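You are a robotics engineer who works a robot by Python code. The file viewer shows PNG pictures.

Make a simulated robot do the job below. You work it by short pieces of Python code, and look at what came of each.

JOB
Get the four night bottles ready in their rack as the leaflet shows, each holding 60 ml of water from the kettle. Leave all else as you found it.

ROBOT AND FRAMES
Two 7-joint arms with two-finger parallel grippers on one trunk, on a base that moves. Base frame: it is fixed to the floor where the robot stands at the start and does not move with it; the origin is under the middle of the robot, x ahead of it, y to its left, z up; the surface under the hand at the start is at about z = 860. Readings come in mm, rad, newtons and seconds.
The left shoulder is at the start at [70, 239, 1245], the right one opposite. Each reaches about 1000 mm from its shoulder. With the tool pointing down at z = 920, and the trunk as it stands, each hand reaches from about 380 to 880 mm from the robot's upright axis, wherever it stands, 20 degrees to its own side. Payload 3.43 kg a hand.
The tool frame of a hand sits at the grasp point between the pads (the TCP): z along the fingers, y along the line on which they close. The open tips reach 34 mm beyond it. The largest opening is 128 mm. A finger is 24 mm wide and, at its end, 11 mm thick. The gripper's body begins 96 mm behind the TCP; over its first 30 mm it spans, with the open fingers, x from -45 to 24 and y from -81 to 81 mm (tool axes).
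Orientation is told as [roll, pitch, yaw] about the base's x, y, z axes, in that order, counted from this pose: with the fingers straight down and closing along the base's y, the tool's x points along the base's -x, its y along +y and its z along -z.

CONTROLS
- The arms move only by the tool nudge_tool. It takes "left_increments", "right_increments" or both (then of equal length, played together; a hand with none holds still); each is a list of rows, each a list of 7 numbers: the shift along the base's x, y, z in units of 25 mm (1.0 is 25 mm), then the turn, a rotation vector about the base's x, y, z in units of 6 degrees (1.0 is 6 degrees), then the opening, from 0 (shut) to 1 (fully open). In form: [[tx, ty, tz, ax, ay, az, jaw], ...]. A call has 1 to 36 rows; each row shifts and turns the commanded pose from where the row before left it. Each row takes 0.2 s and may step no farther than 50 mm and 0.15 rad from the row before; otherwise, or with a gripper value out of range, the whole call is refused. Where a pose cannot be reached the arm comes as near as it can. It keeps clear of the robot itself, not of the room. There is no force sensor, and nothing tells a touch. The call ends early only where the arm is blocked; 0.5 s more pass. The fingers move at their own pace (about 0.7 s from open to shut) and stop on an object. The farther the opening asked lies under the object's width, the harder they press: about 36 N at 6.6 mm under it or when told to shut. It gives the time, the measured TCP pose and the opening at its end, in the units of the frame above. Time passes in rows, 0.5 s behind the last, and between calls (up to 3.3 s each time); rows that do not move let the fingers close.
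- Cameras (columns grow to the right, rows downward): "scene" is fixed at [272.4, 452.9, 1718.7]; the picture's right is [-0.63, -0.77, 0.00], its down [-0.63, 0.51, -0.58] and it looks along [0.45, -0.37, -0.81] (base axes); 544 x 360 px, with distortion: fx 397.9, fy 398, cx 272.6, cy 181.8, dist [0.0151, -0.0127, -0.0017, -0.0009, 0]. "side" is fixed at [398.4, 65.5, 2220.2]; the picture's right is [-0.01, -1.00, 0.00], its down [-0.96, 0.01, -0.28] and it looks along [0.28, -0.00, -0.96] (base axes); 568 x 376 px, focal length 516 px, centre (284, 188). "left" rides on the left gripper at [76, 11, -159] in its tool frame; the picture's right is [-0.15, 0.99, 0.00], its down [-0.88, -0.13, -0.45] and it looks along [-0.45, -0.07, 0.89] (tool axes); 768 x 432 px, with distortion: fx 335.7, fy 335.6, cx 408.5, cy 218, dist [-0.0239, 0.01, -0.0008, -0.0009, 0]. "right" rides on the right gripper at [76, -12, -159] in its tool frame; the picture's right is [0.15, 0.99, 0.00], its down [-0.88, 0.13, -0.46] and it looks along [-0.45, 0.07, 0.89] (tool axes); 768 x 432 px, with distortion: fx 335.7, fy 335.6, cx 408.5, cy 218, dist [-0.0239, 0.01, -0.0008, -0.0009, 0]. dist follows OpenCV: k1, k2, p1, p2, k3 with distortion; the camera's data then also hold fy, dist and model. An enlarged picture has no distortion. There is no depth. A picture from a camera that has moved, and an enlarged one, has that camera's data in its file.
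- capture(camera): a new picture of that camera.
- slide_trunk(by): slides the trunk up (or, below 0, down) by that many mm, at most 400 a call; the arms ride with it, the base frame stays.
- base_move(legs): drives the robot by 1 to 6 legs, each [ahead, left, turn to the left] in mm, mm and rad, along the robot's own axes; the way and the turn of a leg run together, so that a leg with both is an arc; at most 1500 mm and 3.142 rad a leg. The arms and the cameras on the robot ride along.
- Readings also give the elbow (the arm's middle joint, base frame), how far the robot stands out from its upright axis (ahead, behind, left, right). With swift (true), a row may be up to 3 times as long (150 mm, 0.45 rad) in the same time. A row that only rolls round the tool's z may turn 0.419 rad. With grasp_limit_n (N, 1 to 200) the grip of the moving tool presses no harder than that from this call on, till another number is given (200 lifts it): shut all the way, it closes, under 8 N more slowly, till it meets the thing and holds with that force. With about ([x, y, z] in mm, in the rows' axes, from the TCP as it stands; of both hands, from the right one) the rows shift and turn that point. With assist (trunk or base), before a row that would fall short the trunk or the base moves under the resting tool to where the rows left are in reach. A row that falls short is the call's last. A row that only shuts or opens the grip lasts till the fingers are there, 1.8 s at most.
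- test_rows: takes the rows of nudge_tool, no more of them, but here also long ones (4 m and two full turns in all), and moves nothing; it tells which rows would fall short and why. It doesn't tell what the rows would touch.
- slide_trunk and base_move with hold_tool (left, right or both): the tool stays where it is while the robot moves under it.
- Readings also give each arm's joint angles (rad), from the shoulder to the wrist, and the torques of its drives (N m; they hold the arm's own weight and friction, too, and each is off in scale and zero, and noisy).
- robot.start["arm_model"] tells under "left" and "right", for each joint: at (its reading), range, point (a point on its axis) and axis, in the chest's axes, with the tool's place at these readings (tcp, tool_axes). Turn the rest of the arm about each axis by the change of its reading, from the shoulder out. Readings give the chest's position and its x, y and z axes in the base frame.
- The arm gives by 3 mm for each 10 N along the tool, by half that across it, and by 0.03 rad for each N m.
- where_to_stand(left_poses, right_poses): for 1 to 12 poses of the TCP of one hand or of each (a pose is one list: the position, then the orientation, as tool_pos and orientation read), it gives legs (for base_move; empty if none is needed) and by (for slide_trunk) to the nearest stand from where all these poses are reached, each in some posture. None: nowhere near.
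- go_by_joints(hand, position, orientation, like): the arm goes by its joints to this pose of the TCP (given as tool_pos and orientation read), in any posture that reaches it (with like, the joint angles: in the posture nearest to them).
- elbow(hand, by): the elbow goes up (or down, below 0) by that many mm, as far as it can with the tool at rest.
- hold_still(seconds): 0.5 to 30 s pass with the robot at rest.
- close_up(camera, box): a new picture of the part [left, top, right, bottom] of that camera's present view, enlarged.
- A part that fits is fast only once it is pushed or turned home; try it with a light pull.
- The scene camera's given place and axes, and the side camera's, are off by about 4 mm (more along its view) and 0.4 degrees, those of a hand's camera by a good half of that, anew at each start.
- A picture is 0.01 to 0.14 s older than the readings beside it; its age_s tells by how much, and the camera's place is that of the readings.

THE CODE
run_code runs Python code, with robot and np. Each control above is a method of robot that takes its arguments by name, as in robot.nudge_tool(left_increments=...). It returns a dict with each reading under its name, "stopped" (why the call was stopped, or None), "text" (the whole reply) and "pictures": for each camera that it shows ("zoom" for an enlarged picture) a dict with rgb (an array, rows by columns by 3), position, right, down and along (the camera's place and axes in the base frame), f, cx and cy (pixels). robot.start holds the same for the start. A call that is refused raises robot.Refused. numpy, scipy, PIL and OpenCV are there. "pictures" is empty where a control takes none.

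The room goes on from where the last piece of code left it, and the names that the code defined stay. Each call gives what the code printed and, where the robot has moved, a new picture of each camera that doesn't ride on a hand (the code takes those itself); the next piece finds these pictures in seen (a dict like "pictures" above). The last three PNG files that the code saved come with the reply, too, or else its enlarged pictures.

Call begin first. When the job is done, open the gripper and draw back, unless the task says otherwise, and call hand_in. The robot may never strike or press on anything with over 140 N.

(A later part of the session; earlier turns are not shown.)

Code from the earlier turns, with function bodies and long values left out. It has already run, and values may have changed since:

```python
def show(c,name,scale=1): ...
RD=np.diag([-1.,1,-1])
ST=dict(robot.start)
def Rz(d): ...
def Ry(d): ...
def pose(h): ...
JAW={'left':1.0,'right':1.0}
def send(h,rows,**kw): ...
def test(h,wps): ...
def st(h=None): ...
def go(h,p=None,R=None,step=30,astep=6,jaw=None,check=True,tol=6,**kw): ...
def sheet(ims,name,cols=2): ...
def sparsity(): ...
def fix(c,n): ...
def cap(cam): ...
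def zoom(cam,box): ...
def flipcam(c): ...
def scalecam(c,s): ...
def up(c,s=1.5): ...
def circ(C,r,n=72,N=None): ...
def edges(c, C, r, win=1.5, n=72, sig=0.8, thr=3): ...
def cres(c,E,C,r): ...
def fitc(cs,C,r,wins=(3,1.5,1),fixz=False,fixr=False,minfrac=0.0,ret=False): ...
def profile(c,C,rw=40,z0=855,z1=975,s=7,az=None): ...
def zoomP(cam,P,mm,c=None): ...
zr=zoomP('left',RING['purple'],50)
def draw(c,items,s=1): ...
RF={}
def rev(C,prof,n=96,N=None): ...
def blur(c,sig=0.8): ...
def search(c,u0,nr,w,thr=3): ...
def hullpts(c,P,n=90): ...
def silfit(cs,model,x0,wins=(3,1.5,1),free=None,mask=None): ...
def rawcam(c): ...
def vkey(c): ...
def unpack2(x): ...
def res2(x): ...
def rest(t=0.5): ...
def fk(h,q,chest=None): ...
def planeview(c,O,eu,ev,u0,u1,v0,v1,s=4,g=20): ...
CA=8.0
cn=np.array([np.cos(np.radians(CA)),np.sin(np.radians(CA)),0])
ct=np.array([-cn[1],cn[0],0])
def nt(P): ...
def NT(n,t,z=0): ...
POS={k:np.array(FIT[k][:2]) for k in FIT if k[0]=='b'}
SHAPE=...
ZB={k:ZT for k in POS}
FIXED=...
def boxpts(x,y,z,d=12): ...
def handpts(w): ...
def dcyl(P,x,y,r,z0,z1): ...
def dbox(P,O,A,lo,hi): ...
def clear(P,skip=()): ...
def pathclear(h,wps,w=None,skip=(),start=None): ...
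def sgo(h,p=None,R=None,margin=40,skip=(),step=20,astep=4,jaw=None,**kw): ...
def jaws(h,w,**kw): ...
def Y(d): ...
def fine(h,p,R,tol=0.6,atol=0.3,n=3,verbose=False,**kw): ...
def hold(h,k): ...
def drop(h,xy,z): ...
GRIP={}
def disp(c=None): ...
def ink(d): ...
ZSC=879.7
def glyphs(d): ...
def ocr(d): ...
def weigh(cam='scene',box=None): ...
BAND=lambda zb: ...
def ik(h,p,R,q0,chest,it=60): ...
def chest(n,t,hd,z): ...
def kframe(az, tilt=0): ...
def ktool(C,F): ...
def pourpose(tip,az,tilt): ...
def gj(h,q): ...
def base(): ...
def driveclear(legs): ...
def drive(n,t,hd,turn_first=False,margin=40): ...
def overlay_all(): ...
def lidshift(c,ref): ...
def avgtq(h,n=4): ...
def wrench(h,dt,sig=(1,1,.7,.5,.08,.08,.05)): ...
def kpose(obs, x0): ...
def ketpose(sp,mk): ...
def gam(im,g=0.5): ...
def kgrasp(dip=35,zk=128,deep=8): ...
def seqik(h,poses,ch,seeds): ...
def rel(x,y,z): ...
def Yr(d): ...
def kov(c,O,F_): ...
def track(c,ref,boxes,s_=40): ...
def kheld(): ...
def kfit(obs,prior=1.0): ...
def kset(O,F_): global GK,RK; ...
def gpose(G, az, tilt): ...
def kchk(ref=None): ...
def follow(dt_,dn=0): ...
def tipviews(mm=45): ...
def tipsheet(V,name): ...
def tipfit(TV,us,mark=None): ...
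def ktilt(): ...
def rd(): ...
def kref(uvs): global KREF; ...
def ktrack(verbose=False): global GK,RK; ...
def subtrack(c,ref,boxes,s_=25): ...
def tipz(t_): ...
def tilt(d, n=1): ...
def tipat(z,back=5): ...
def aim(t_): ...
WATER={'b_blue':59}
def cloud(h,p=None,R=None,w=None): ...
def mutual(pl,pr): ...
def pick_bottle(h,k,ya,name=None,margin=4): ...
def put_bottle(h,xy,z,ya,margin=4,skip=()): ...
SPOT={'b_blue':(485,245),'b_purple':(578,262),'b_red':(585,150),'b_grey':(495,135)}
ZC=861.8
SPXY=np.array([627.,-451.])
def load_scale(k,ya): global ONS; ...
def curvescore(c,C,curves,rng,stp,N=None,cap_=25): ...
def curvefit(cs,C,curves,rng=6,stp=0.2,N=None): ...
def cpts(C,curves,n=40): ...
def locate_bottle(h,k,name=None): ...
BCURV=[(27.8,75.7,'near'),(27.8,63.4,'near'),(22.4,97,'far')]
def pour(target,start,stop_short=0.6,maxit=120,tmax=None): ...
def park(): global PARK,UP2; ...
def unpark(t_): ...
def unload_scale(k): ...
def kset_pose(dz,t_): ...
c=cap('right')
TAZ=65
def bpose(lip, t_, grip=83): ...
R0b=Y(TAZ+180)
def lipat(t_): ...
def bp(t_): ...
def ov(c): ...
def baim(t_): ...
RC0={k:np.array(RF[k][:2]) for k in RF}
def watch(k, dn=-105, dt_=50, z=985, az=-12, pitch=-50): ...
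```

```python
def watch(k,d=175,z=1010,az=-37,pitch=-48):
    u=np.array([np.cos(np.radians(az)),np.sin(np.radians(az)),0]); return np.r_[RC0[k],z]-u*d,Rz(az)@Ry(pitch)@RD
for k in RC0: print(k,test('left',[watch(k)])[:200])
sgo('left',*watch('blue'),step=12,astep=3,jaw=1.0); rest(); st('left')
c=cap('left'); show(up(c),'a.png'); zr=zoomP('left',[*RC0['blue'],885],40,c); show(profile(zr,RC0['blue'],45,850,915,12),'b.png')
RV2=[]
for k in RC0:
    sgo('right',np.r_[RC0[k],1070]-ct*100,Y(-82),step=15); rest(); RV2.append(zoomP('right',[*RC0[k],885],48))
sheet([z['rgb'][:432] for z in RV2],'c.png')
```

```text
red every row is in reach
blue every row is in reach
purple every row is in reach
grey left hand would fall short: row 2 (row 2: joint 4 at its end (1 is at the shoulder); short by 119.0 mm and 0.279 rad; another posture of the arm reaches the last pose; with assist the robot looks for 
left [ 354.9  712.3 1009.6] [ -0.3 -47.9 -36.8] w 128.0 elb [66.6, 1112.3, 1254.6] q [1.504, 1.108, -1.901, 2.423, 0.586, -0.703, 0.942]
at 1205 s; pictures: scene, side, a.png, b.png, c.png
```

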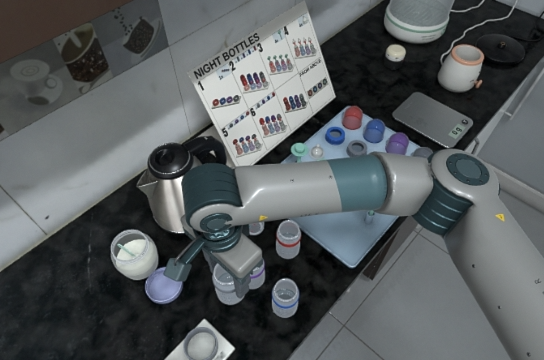

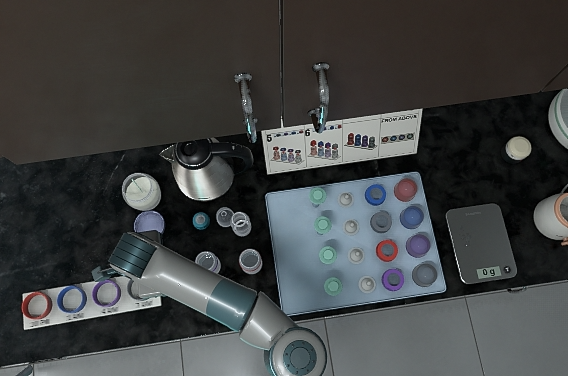

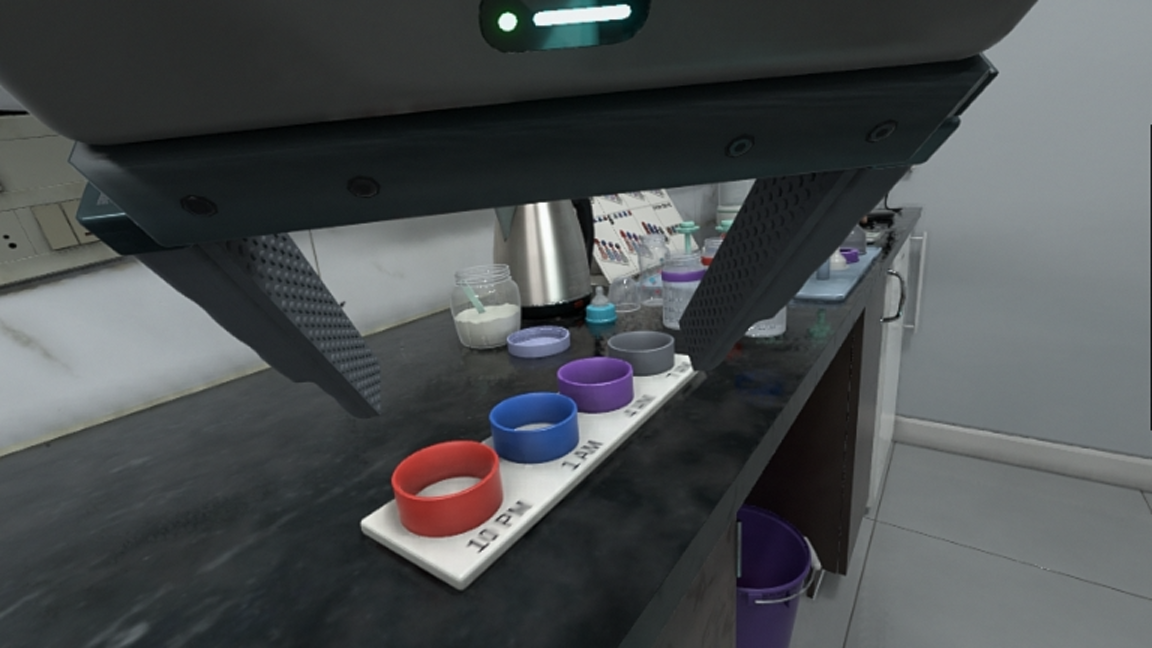

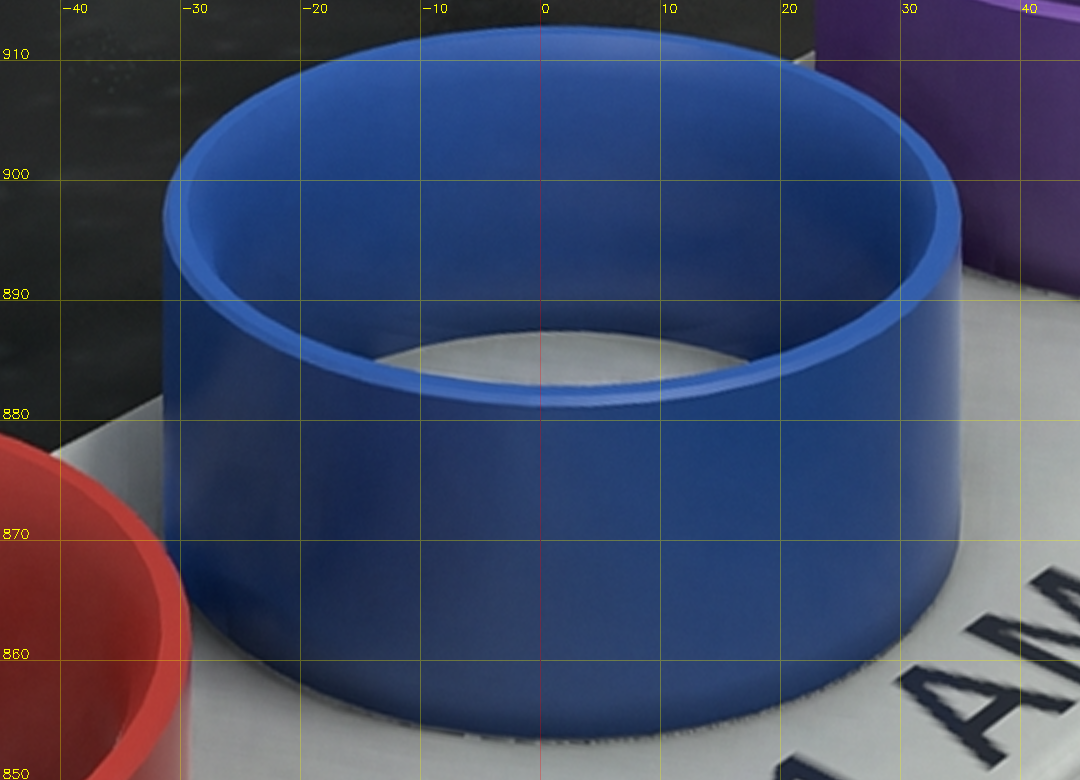

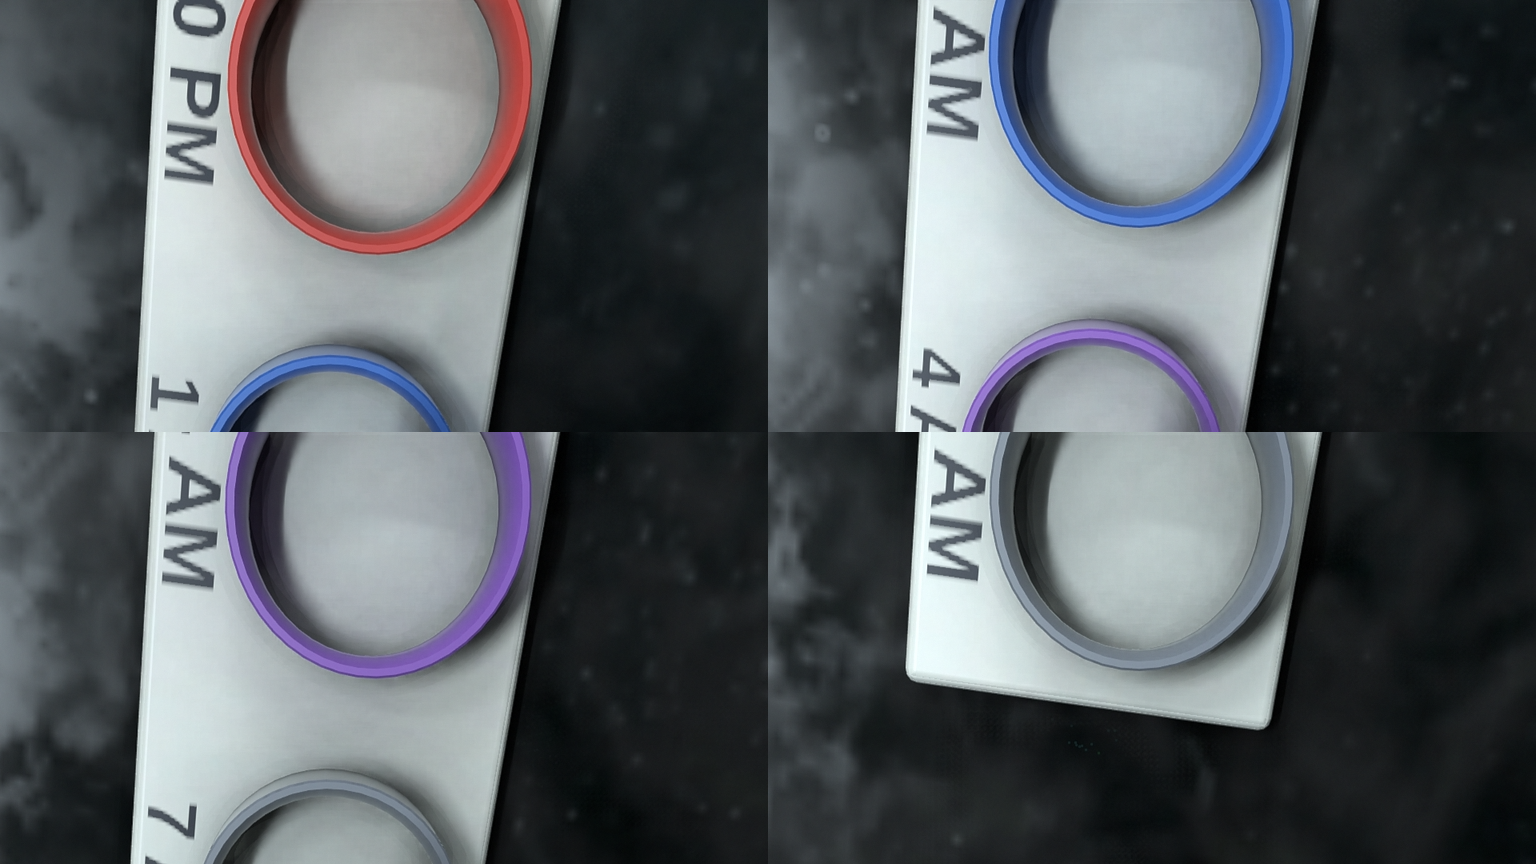

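```python
ZR=870.
for k,z in zip(RC0,RV2):
    xs=[]
    for r_,zz_ in((33.2,896),(30.2,870)):
        x,i=fitc([z],[*RC0[k],zz_],r_,wins=(3,1.2,.8),fixz=True); xs.append(x); 
    zl=zoomP('left',[*RC0[k],885],42)
    x3,i=silfit([z,zl],lambda x:rev([x[0],x[1],0],[(x[2],x[3]),(x[2],x[4])]),[*xs[0][:2],33.2,870,896.5],wins=(2.5,1.2,.8))
    print(k,RC0[k].round(1),xs[0].round(2),xs[1].round(2),x3.round(2),i); RF[k]=x3
def inhand(h,curves,depth,rng=4,name=None):
    # offset of the held part's axis from the TCP, in base x,y; depth: its bottom below the TCP
    rest(); p,R=pose(h); N=R@np.diag([1,-1,-1.]); C=p+R[:,2]*depth; z=zoomP(h,p+R[:,2]*(depth-np.mean([c[1] for c in curves])),42)
    x,q_=curvefit([z],C,curves,rng,0.1,N=N); o=(np.r_[x,C[2]]-p)@R
    if name: show(draw(z,[circ(np.r_[x,C[2]]+N[:,2]*cv[1],cv[0],48,N) for cv in curves],1.5),name)
    return o,q_
print(inhand('right',BCURV,GRIP['right'],name='a.png'))
```

```text
red [479.8 693.1] [478.2  692.77 896.    32.85] [478.33 692.89 870.    29.05] [478.21 693.23  32.95 871.52 897.3 ] [(58, 0.97), (89, 1.0)]
blue [495.2 607.5] [493.93 607.99 896.    35.03] [494.87 608.24 870.    31.87] [492.51 606.55  32.93 872.13 897.65] [(52, 1.0), (88, 0.99)]
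purple [509.2 519.4] [507.01 519.54 896.    32.88] [507.2  519.6  870.    29.08] [507.03 519.72  32.8  872.16 897.83] [(56, 1.0), (80, 1.0)]
grey [523.9 432.2] [523.86 433.19 896.    33.82] [524.12 432.73 870.    31.75] [522.16 432.91  33.06 872.28 897.85] [(33, 0.79), (73, 0.97)]
(array([ 1.653,  0.443, 83.105]), 0.66)
at 1205 s; pictures: scene, side, a.png
```

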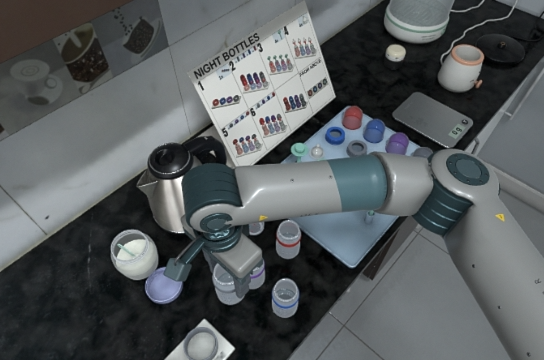

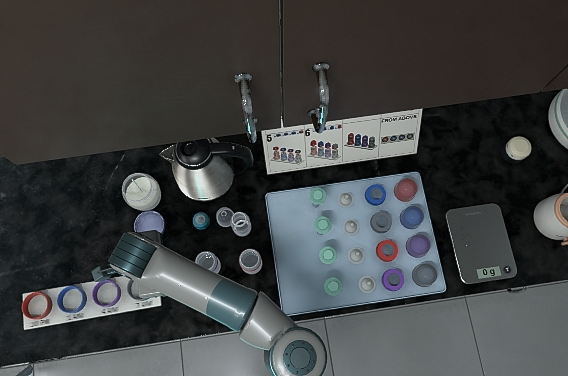

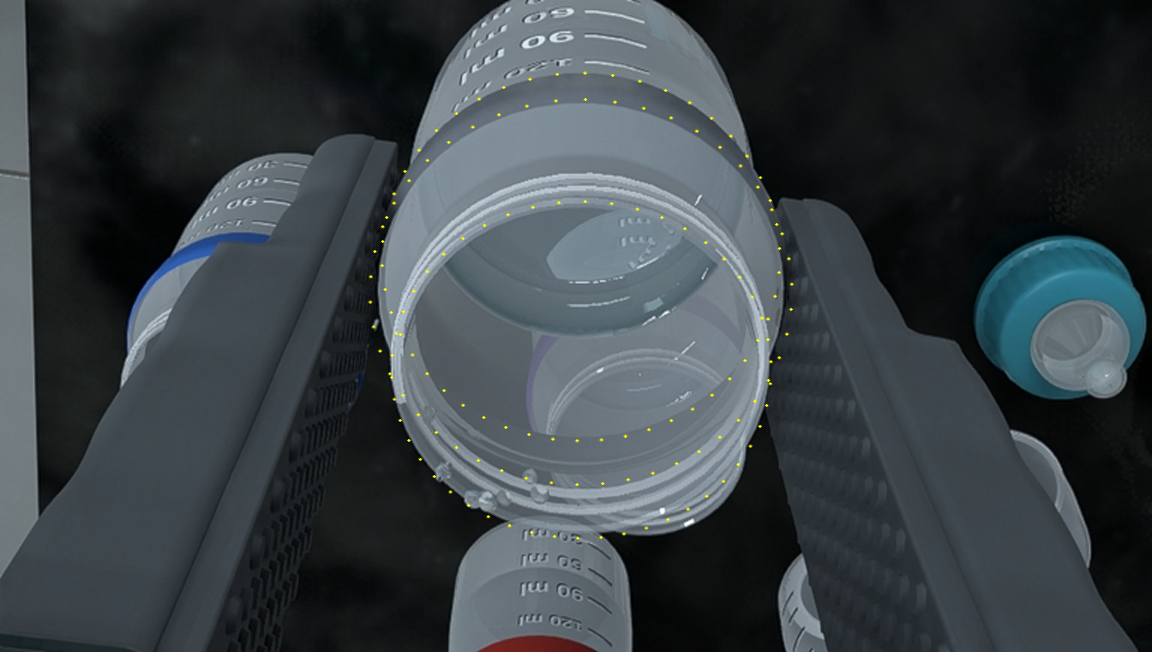

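```python
RC0={k:np.array(RF[k][:2]) for k in RF}; ZR=872.
for k in RC0: FIXED['ring_'+k]=(*RC0[k],33.5,898)
RYAW=-82
def tcp_for(xy,zbottom,off,R): return np.array([xy[0],xy[1],zbottom])-R@off
off,_=inhand('right',BCURV,GRIP['right'])
sgo('left',*watch('purple'),step=12)
R=Y(RYAW); sgo('right',tcp_for(RC0['grey'],990,off,R),R,step=15,margin=25)
P=tcp_for(RC0['grey'],905,off,R); sgo('right',P,R,step=10,margin=4); print(fine('right',P,R,tol=0.8,atol=0.4,n=4)); rest()
zl=zoomP('left',[*RC0['grey'],940],75); show(profile(zl,RC0['grey'],45,865,1010,8),'a.png')
zs=zoomP('scene',[*RC0['grey'],930],60); show(profile(zs,RC0['grey'],45,865,1010,8),'b.png')
```

```text
(array([0.653, 0.21 , 0.305]), array([ 0.17 ,  0.024, -0.354]))
at 1214 s; pictures: scene, side, a.png, b.png
```

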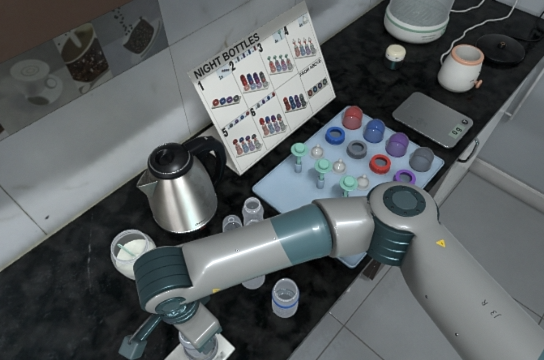

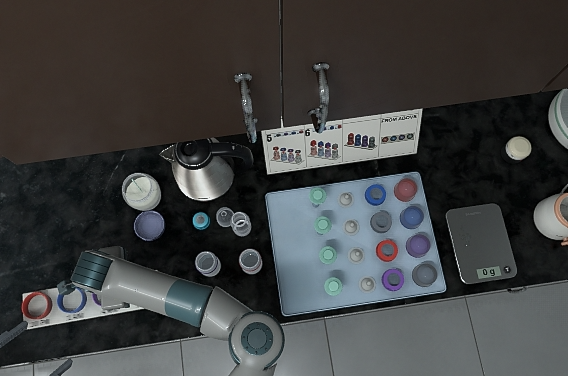

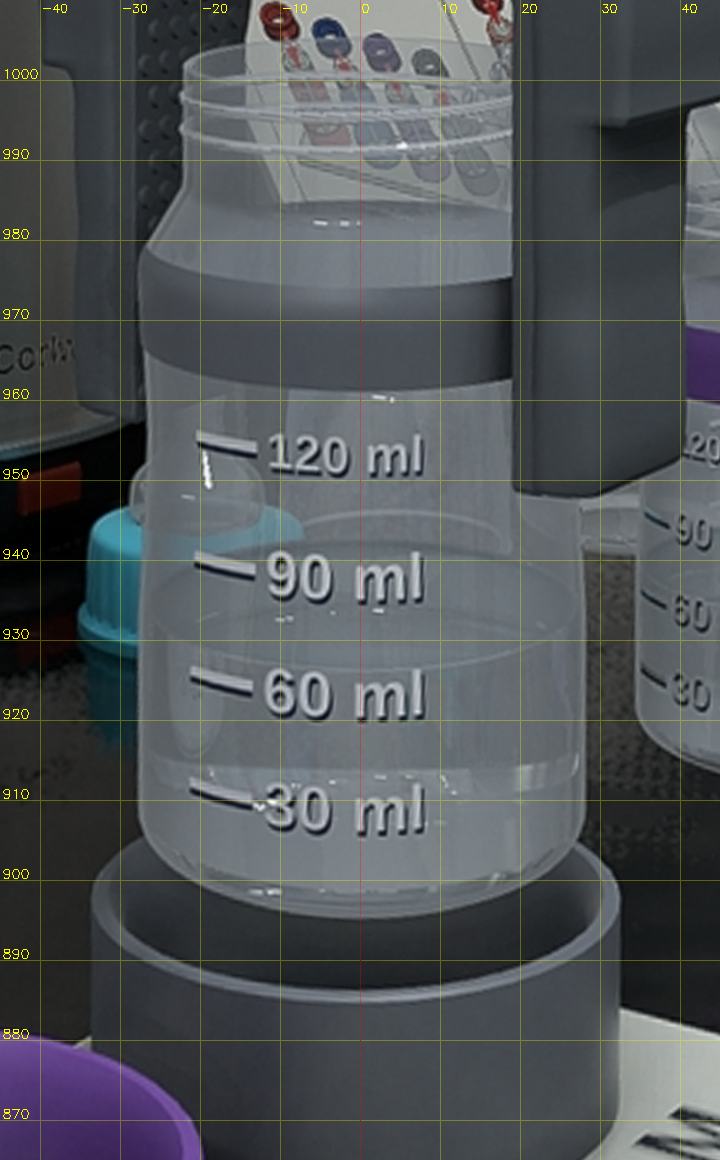

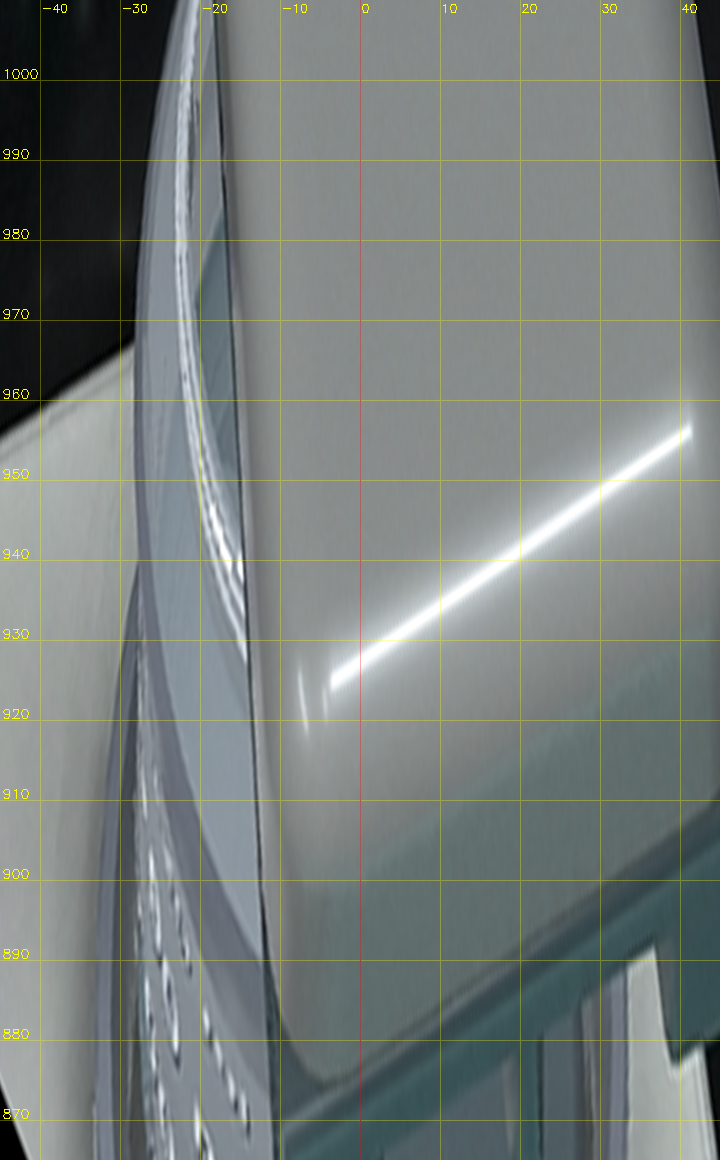

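```python
def fz(h,t0):
    # rough upward push on the hand (N) from the change of the drive torques
    T,RT,pts,axs=fk(h,ST[h+'_joint angles']); J=np.cross(axs,T-pts)/1000; sg=np.array([.6,1.2,.5,.8,.12,.12,.08]); d=np.array(ST[h+'_joint torques'])-t0
    A=J/sg[:,None]; return -np.linalg.solve(A.T@A+np.eye(3)*0.01,A.T@(d/sg))
def descend(h,dist,step=2.0,fmax=8,lagmax=2.5,verbose=True,t0=None,each=None):
    p0,_=pose(h); done=0; log=[]
    while done<dist-1e-6:
        s_=min(step,dist-done); send(h,[[0,0,-s_/25,0,0,0,JAW[h]]]); done+=s_
        if t0 is None: t0=np.array(ST[h+'_joint torques'])
        p,_=pose(h); lag=done-(p0[2]-p[2]); f=fz(h,t0); log.append(f"z{p[2]:.1f} lag{lag:.1f} F{f[2]:.1f}")
        if each: each()
        if f[2]>fmax or lag>lagmax: break
    if verbose: print(' | '.join(log))
    return p[2],lag,f,t0
zf=ZR+off[2]
P=pose('right')[0]; go('right',P-[0,0,14],R,step=3)
o=descend('right',pose('right')[0][2]-zf+2.5,step=2.5,fmax=6); print(zf,o[:3])
zl=zoomP('left',[*RC0['grey'],925],75); show(profile(zl,RC0['grey'],45,865,985,8),'a.png')
```

```text
z972.9 lag-0.5 F-0.0 | z969.7 lag-1.2 F-0.0 | z967.0 lag-1.4 F0.2 | z965.0 lag-0.9 F0.5 | z962.7 lag-0.7 F0.5 | z960.9 lag0.0 F0.4 | z956.7 lag-1.7 F0.0 | z956.7 lag0.8 F4.0 | z956.6 lag3.2 F9.7
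955.1052259113609 (np.float64(956.6), np.float64(3.2000000000000455), array([-0.727, -1.517,  9.714]))
at 1220 s; pictures: scene, side, a.png
```

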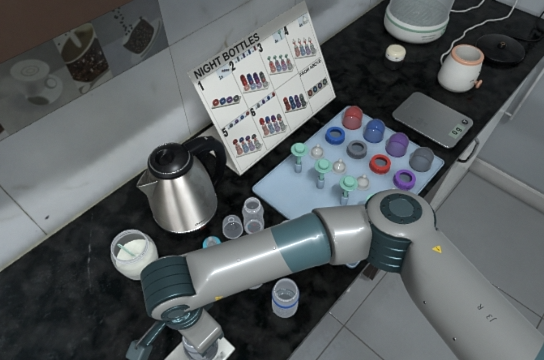

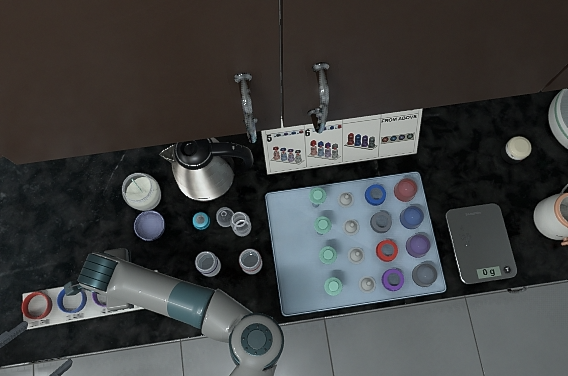

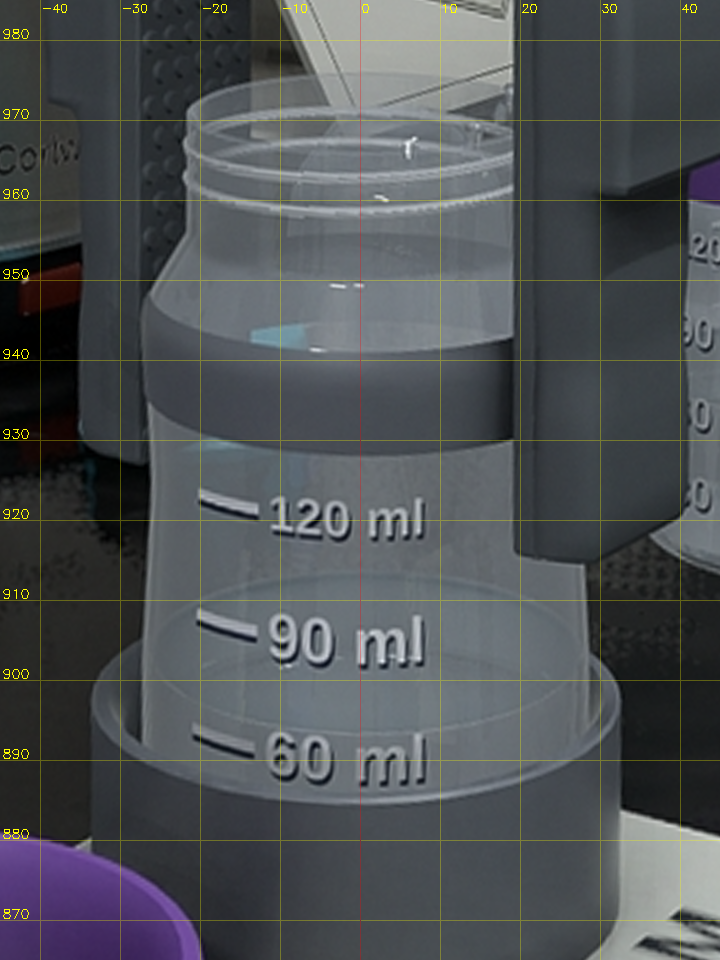

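```python
import inspect
st()
print({k:np.round(v,1) for k,v in POS.items()})
print(ZB)
```

```text
left [ 366.6  623.6 1012. ] [  0.3 -48.2 -37.2] w 128.0 elb [161.1, 1054.4, 1227.0] q [1.449, 0.852, -1.806, 2.449, 0.503, -0.942, 1.143]
right [520.1 429.8 956.6] [ -0.2   0.1 -82.1] w 55.0 elb [384.3, 120.3, 1194.9] q [1.361, 0.501, -1.457, 1.616, -1.754, 1.59, -0.461]
{'b_blue': array([484.4, 244.4]), 'b_grey': array([ 628. , -453.7]), 'b_red': array([584.1, 150.9]), 'b_purple': array([579.6, 260.5]), 'v0': array([744.1, -20.2]), 'v1': array([667.1, -31. ]), 'v2': array([590.6, -41.9]), 'v3': array([514.9, -52.6]), 't0': array([ 754.1, -101.1]), 't1': array([ 677.7, -111.6]), 't2': array([ 601.4, -121.4]), 't3': array([ 526.1, -146.1]), 'c_blue': array([ 766.3, -182.6]), 'c_grey': array([ 690.1, -193.2]), 'c_red': array([ 614. , -203.8]), 'c_purple': array([ 538. , -214.4]), 'k_red': array([ 775.4, -262.1]), 'k_blue': array([ 699.1, -272.2]), 'k_purple': array([ 623.3, -282.9]), 'k_grey': array([ 548.1, -293.7])}
{'b_blue': 861.8, 'b_grey': 879.7, 'b_red': 861.8, 'b_purple': 861.8, 'v0': 865.0, 'v1': 865.0, 'v2': 865.0, 'v3': 865.0, 't0': 865.0, 't1': 865.0, 't2': 865.0, 't3': 865.0, 'c_blue': 865.0, 'c_grey': 865.0, 'c_red': 865.0, 'c_purple': 865.0, 'k_red': 865.0, 'k_blue': 865.0, 'k_purple': 865.0, 'k_grey': 865.0}
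at 1220 s; pictures: none, as the robot has not moved
```

```python
ZR=873.5
send('right',[[0,0,2.5/25,0,0,0,JAW['right']]]); print(pose('right')[0])
jaws('right',74); rest(); drop('right',RC0['grey'],ZR)
p,R=pose('right'); print(p, ST['right_grip_width'])
sgo('right',[p[0],p[1],1070],Y(-82),margin=2,skip=('b_grey','ring_grey'),step=12)
st()
c=cap('left'); show(c,'l'); show(cap('right'),'r')
```

```text
[520.2 429.8 956.6]
[521.9 430.8 954.5] 74.0
left [ 367.2  624.  1010.6] [  0.3 -48.3 -37.1] w 128.0 elb [161.1, 1054.4, 1227.0] q [1.45, 0.853, -1.806, 2.45, 0.503, -0.944, 1.145]
right [ 519.7  430.6 1070.3] [ -0.2  -0.3 -82.2] w 74.0 elb [388.4, 117.6, 1257.9] q [1.511, 0.501, -1.382, 1.641, -1.616, 1.738, -0.433]
Traceback (most recent call last):
  File "code101", line 7, in <module>
    c=cap('left'); show(c,'l'); show(cap('right'),'r')
                   ~~~~^^^^^^^
  File "code5", line 30, in show
    im.save(name)
    ~~~~~~~^^^^^^
ValueError: unknown file extension:
at 1224 s; pictures: scene, side
```

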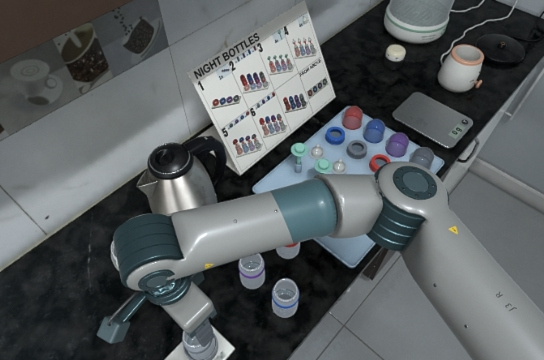

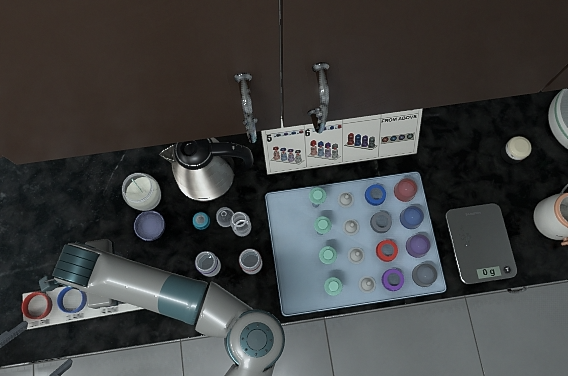

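```python
c=cap('left'); show(c,'l.png'); show(cap('right'),'r.png')
print(SHAPE)
show(zoomP('scene',[760,-150,1000],330),'s.png')
```

```text
{'b': [(28, 0, 84), (23.5, 0, 97)], 'v': [(22, 0, 88), (13, 0, 98)], 't': [(22, 0, 3), (16.5, 0, 22), (6, 0, 42)], 'c': [(28, 0, 20)], 'k': [(29, 0, 59)]}
at 1224 s; pictures: l.png, r.png, s.png
```

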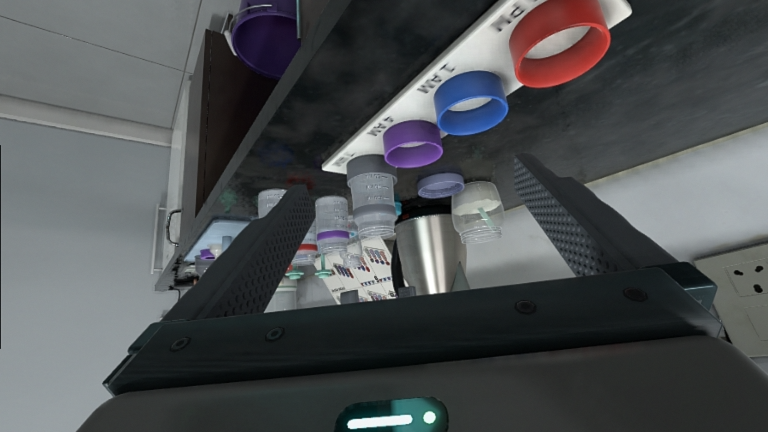

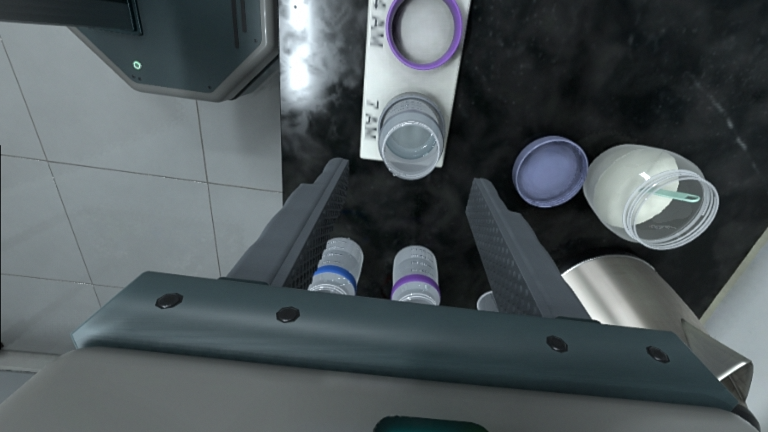

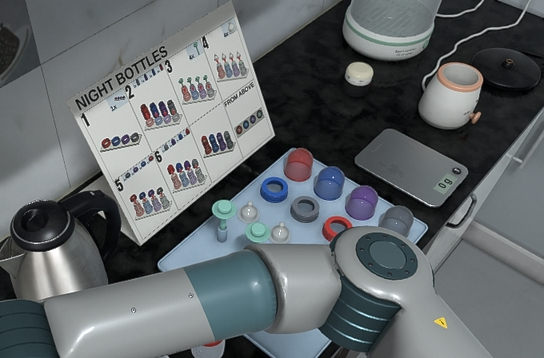

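```python
z=zoomP('left',[*RC0['grey'],925],70); show(profile(z,RC0['grey'],45,860,985,6),'p.png')
for k in ['purple','blue','red']:
    b='b_'+k
    for ya in (-82,-60,-40):
        print(k,ya,test('right',[([*POS[b],1100],Y(ya)),([*POS[b],945],Y(ya)),([*POS[b],1100],Y(ya)),([*RC0[k],1100],Y(-82)),([*RC0[k],955],Y(-82))])[:150], pathclear('right',[([*POS[b],945],Y(ya))],74,(b,),start=(np.r_[POS[b],1100],Y(ya))))
```

```text
purple -82 every row is in reach [('b_blue', 18.1), ('steat', 46.1), ('counter', 51.0), ('sbottle', 64.9)]
purple -60 every row is in reach [('b_blue', 17.9), ('steat', 45.2), ('counter', 51.0), ('b_red', 57.2)]
purple -40 every row is in reach [('b_blue', 28.1), ('b_red', 41.0), ('counter', 51.0), ('steat', 51.4)]
blue -82 every row is in reach [('b_purple', 18.1), ('counter', 51.0), ('b_red', 72.6), ('sbottle', 128.1)]
blue -60 every row is in reach [('b_purple', 17.9), ('counter', 51.0), ('b_red', 90.9), ('ring_grey', 121.3)]
blue -40 every row is in reach [('b_purple', 28.1), ('counter', 51.0), ('b_red', 99.9), ('ring_grey', 112.2)]
red -82 every row is in reach [('sbottle', 18.5), ('counter', 51.0), ('tray', 66.1), ('scap', 71.8)]
red -60 every row is in reach [('sbottle', 17.9), ('counter', 51.0), ('tray', 54.2), ('b_purple', 57.2)]
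red -40 every row is in reach [('sbottle', 26.2), ('b_purple', 41.0), ('tray', 47.9), ('counter', 51.0)]
at 1224 s; pictures: scene, side, p.png
```

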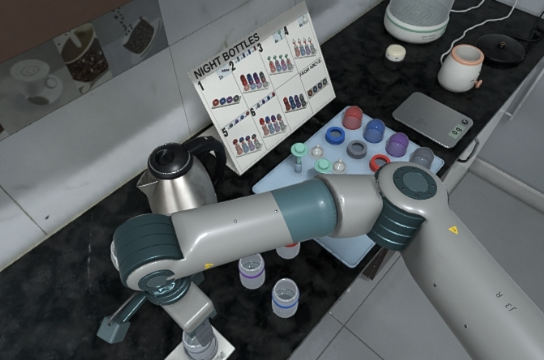

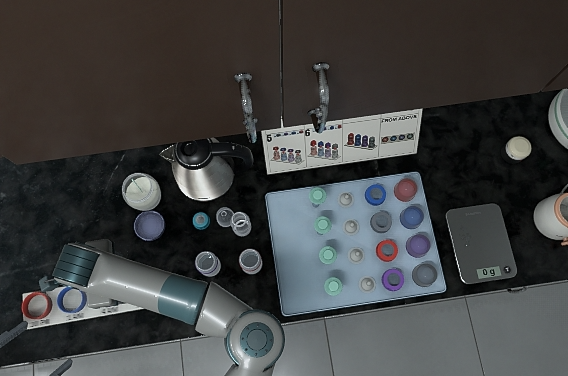

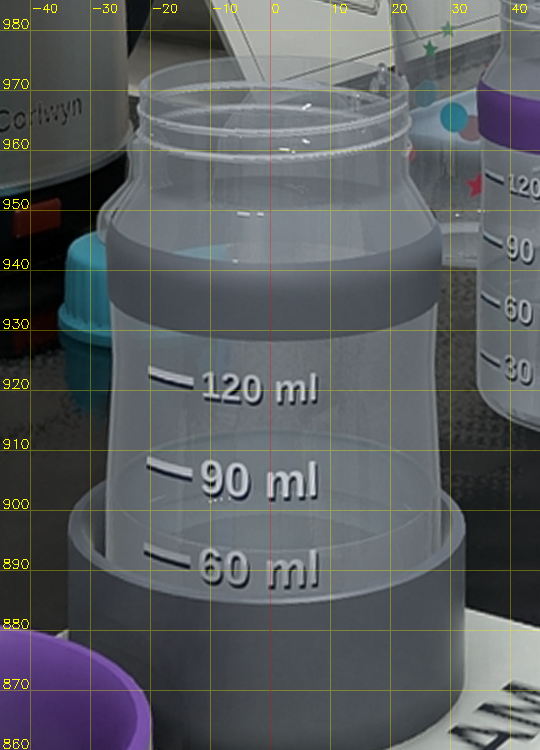

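```python
def bottle_hover(k):
    b='b_'+k
    pick_bottle('right',b,-40,'loc.png')
    off,q_=inhand('right',BCURV,GRIP['right'],name='ih.png'); print('off',off.round(1),q_)
    R=Y(-82)
    p=tcp_for(RC0[k],1017,off,R); sgo('right',p,R,margin=25,step=15,astep=3)
    sgo('right',tcp_for(RC0[k],905,off,R),R,margin=4,step=10)
    print(fine('right',tcp_for(RC0[k],905,off,R),R,tol=.7,atol=.4))
    rest(); z=zoomP('left',[*RC0[k],920],55); show(profile(z,RC0[k],45,870,975,6),'p.png')
    return off
sgo('right',[519.7,430.6,1110],Y(-82),margin=25)
sgo('right',[*POS['b_purple'],1110],Y(-40),margin=40)
off=bottle_hover('purple')
```

```text
b_purple seen at [579.2 260.1] moved [-0.4 -0.4] 0.77
grip 55.1 [-1.6  0.6  0.4]
off [ 1.6  0.3 82.6] 0.62
(array([ 0.509,  1.188, -1.1  ]), array([-0.348,  0.009, -0.01 ]))
at 1253 s; pictures: scene, side, loc.png, ih.png, p.png
```

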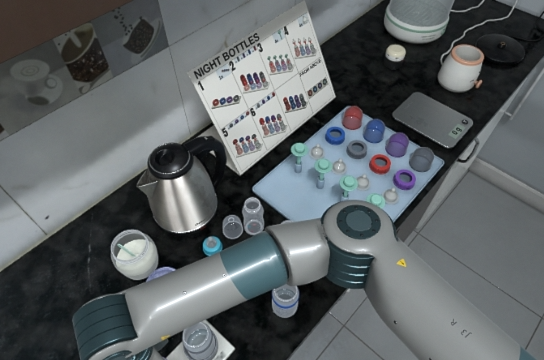

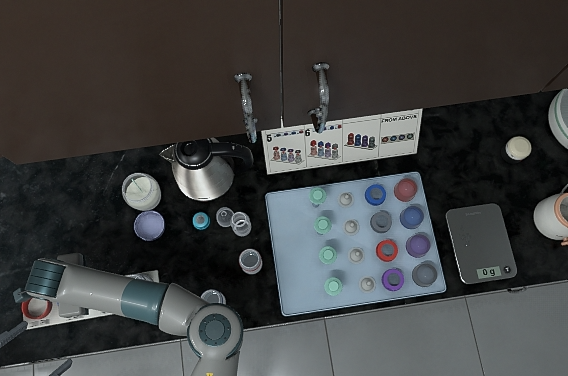

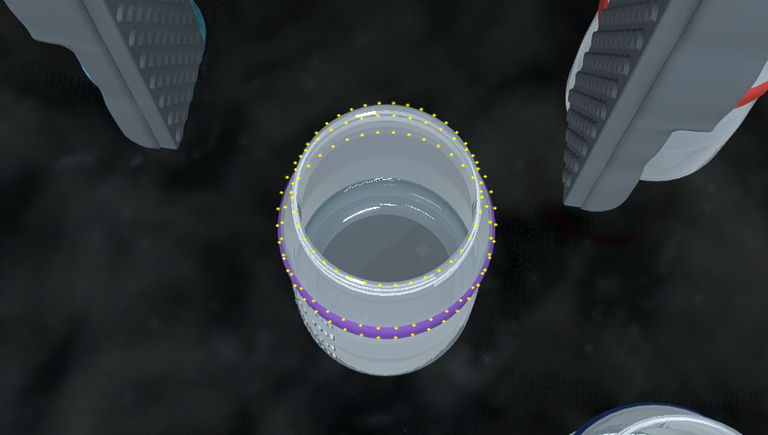

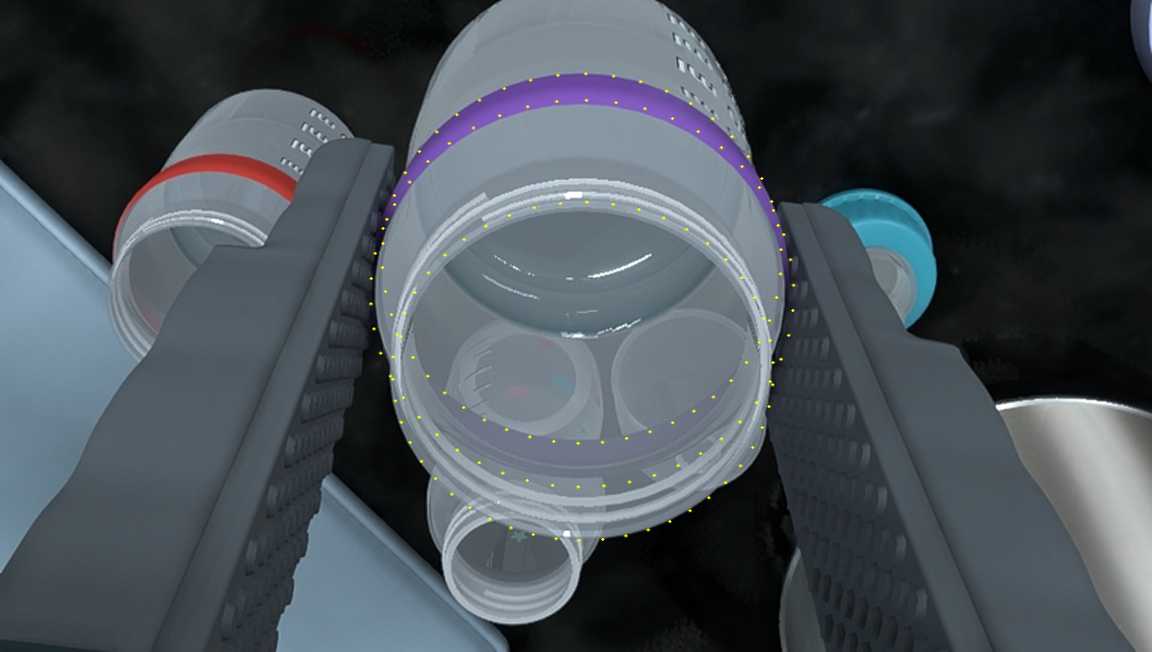

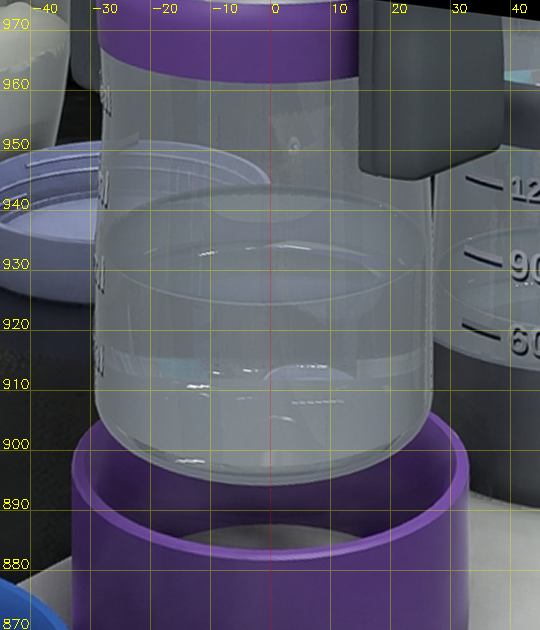

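```python
def bottle_down(k,off):
    R=Y(-82); b='b_'+k
    tgt=tcp_for(RC0[k],890,off,R); sgo('right',tgt,R,margin=-5,skip=('ring_'+k,),step=5); print(fine('right',tgt,R,tol=.9,atol=.5,n=2))
    zfloor=ZR+GRIP['right']
    z,lag,f,t0=descend('right',pose('right')[0][2]-zfloor+1.5,step=3,fmax=6,lagmax=2.8)
    print('z',z,'floor',zfloor,'lag',lag,f.round(1))
    if z>zfloor+1.8: raise RuntimeError('not down')
    jaws('right',74); rest(); drop('right',RC0[k],ZR)
    p,_=pose('right'); sgo('right',[p[0],p[1],1110],R,margin=2,skip=(b,'ring_'+k),step=12)
    rest(); z=zoomP('left',[*RC0[k],925],65); show(profile(z,RC0[k],45,860,985,5),'p.png')
bottle_down('purple',off)
```

```text
(array([ 0.309, -0.612, -0.1  ]), array([ 0.34 , -0.357, -0.066]))
z968.5 lag-1.2 F-0.0 | z966.6 lag-0.1 F-0.2 | z963.4 lag-0.3 F-0.2 | z961.8 lag1.1 F-0.0 | z956.7 lag-1.0 F-0.4 | z956.2 lag1.5 F4.5 | z956.2 lag1.6 F5.6
z 956.2 floor 956.1 lag 1.6000000000000227 [-0.3 -0.3  5.6]
at 1265 s; pictures: scene, side, p.png
```

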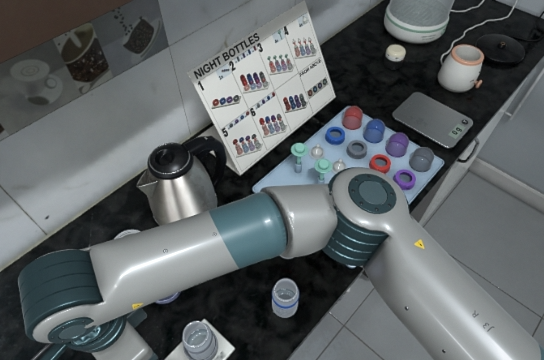

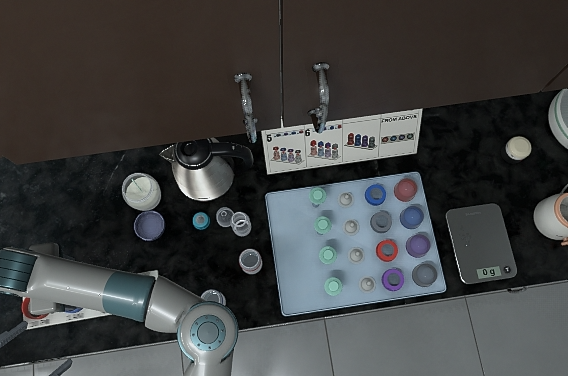

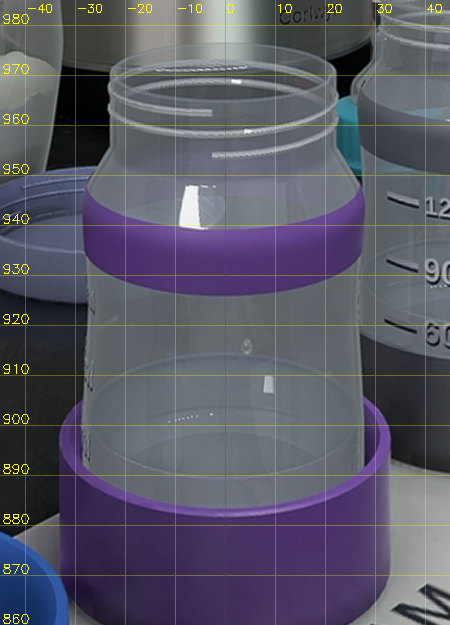

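```python
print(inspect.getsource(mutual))
sgo('right',[*POS['b_blue'],1110],Y(-40),margin=40)
sgo('left',*watch('blue'),margin=25)
off=bottle_hover('blue'); print(mutual())
```

```text
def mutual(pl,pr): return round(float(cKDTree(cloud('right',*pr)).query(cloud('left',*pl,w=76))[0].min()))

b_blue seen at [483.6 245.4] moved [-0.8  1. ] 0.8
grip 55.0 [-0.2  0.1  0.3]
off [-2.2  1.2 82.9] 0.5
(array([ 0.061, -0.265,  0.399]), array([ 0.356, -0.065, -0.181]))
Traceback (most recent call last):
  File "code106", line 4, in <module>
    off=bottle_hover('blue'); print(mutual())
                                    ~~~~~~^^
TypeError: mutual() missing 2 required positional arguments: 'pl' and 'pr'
at 1296 s; pictures: scene, side, loc.png, ih.png, p.png
```

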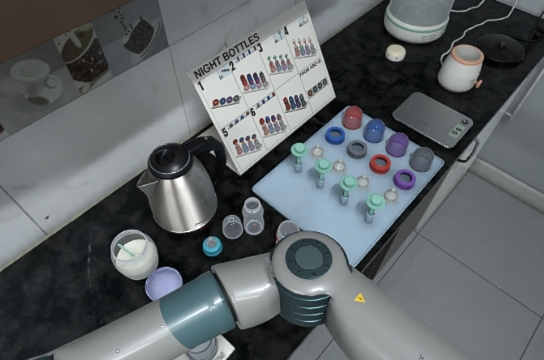

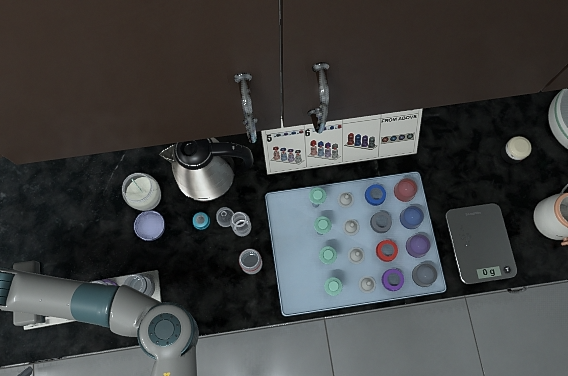

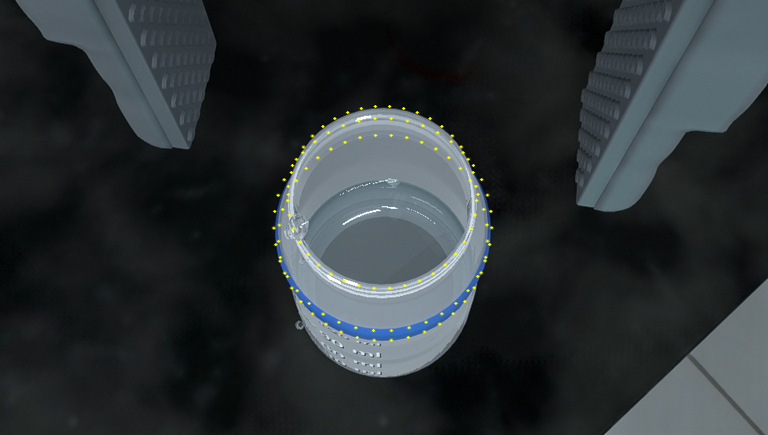

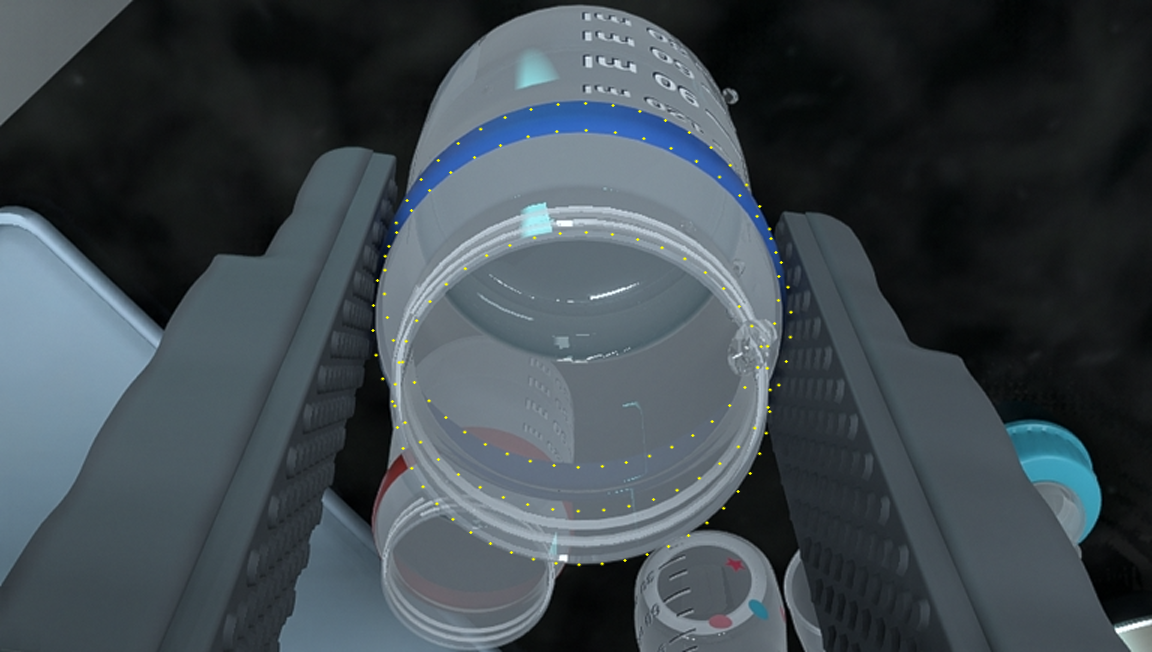

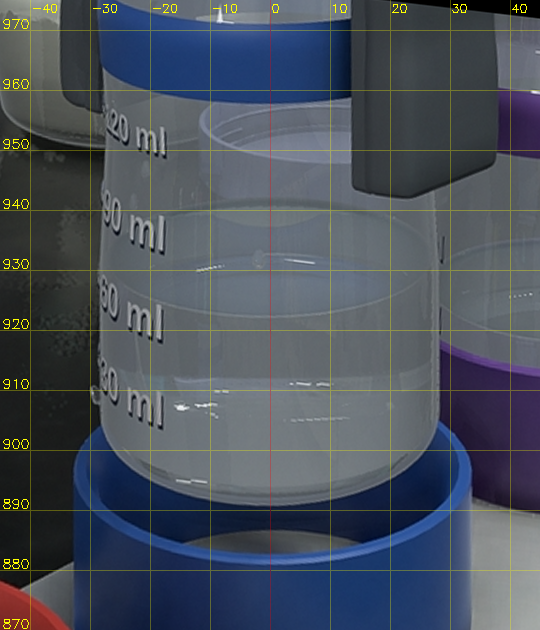

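```python
bottle_down('blue',off)
import shutil; shutil.copy('p.png','p0.png')
sgo('right',[*POS['b_red'],1110],Y(-40),margin=40)
sgo('left',*watch('red'),margin=25)
print(mutual(pose('left'),(np.r_[RC0['red'],990],Y(-82))))
```

```text
(array([ 1.161,  0.935, -1.101]), array([-0.049,  0.34 , -0.296]))
z971.5 lag0.5 F-0.0 | z968.2 lag0.2 F-0.0 | z965.6 lag0.6 F-0.2 | z962.1 lag0.1 F-0.2 | z959.0 lag0.0 F-0.2 | z956.3 lag0.3 F3.2 | z956.3 lag1.4 F5.3
z 956.3 floor 956.4000000000001 lag 1.3999999999998636 [-0.7 -0.3  5.3]
97
at 1315 s; pictures: scene, side, p.png, p0.png
```

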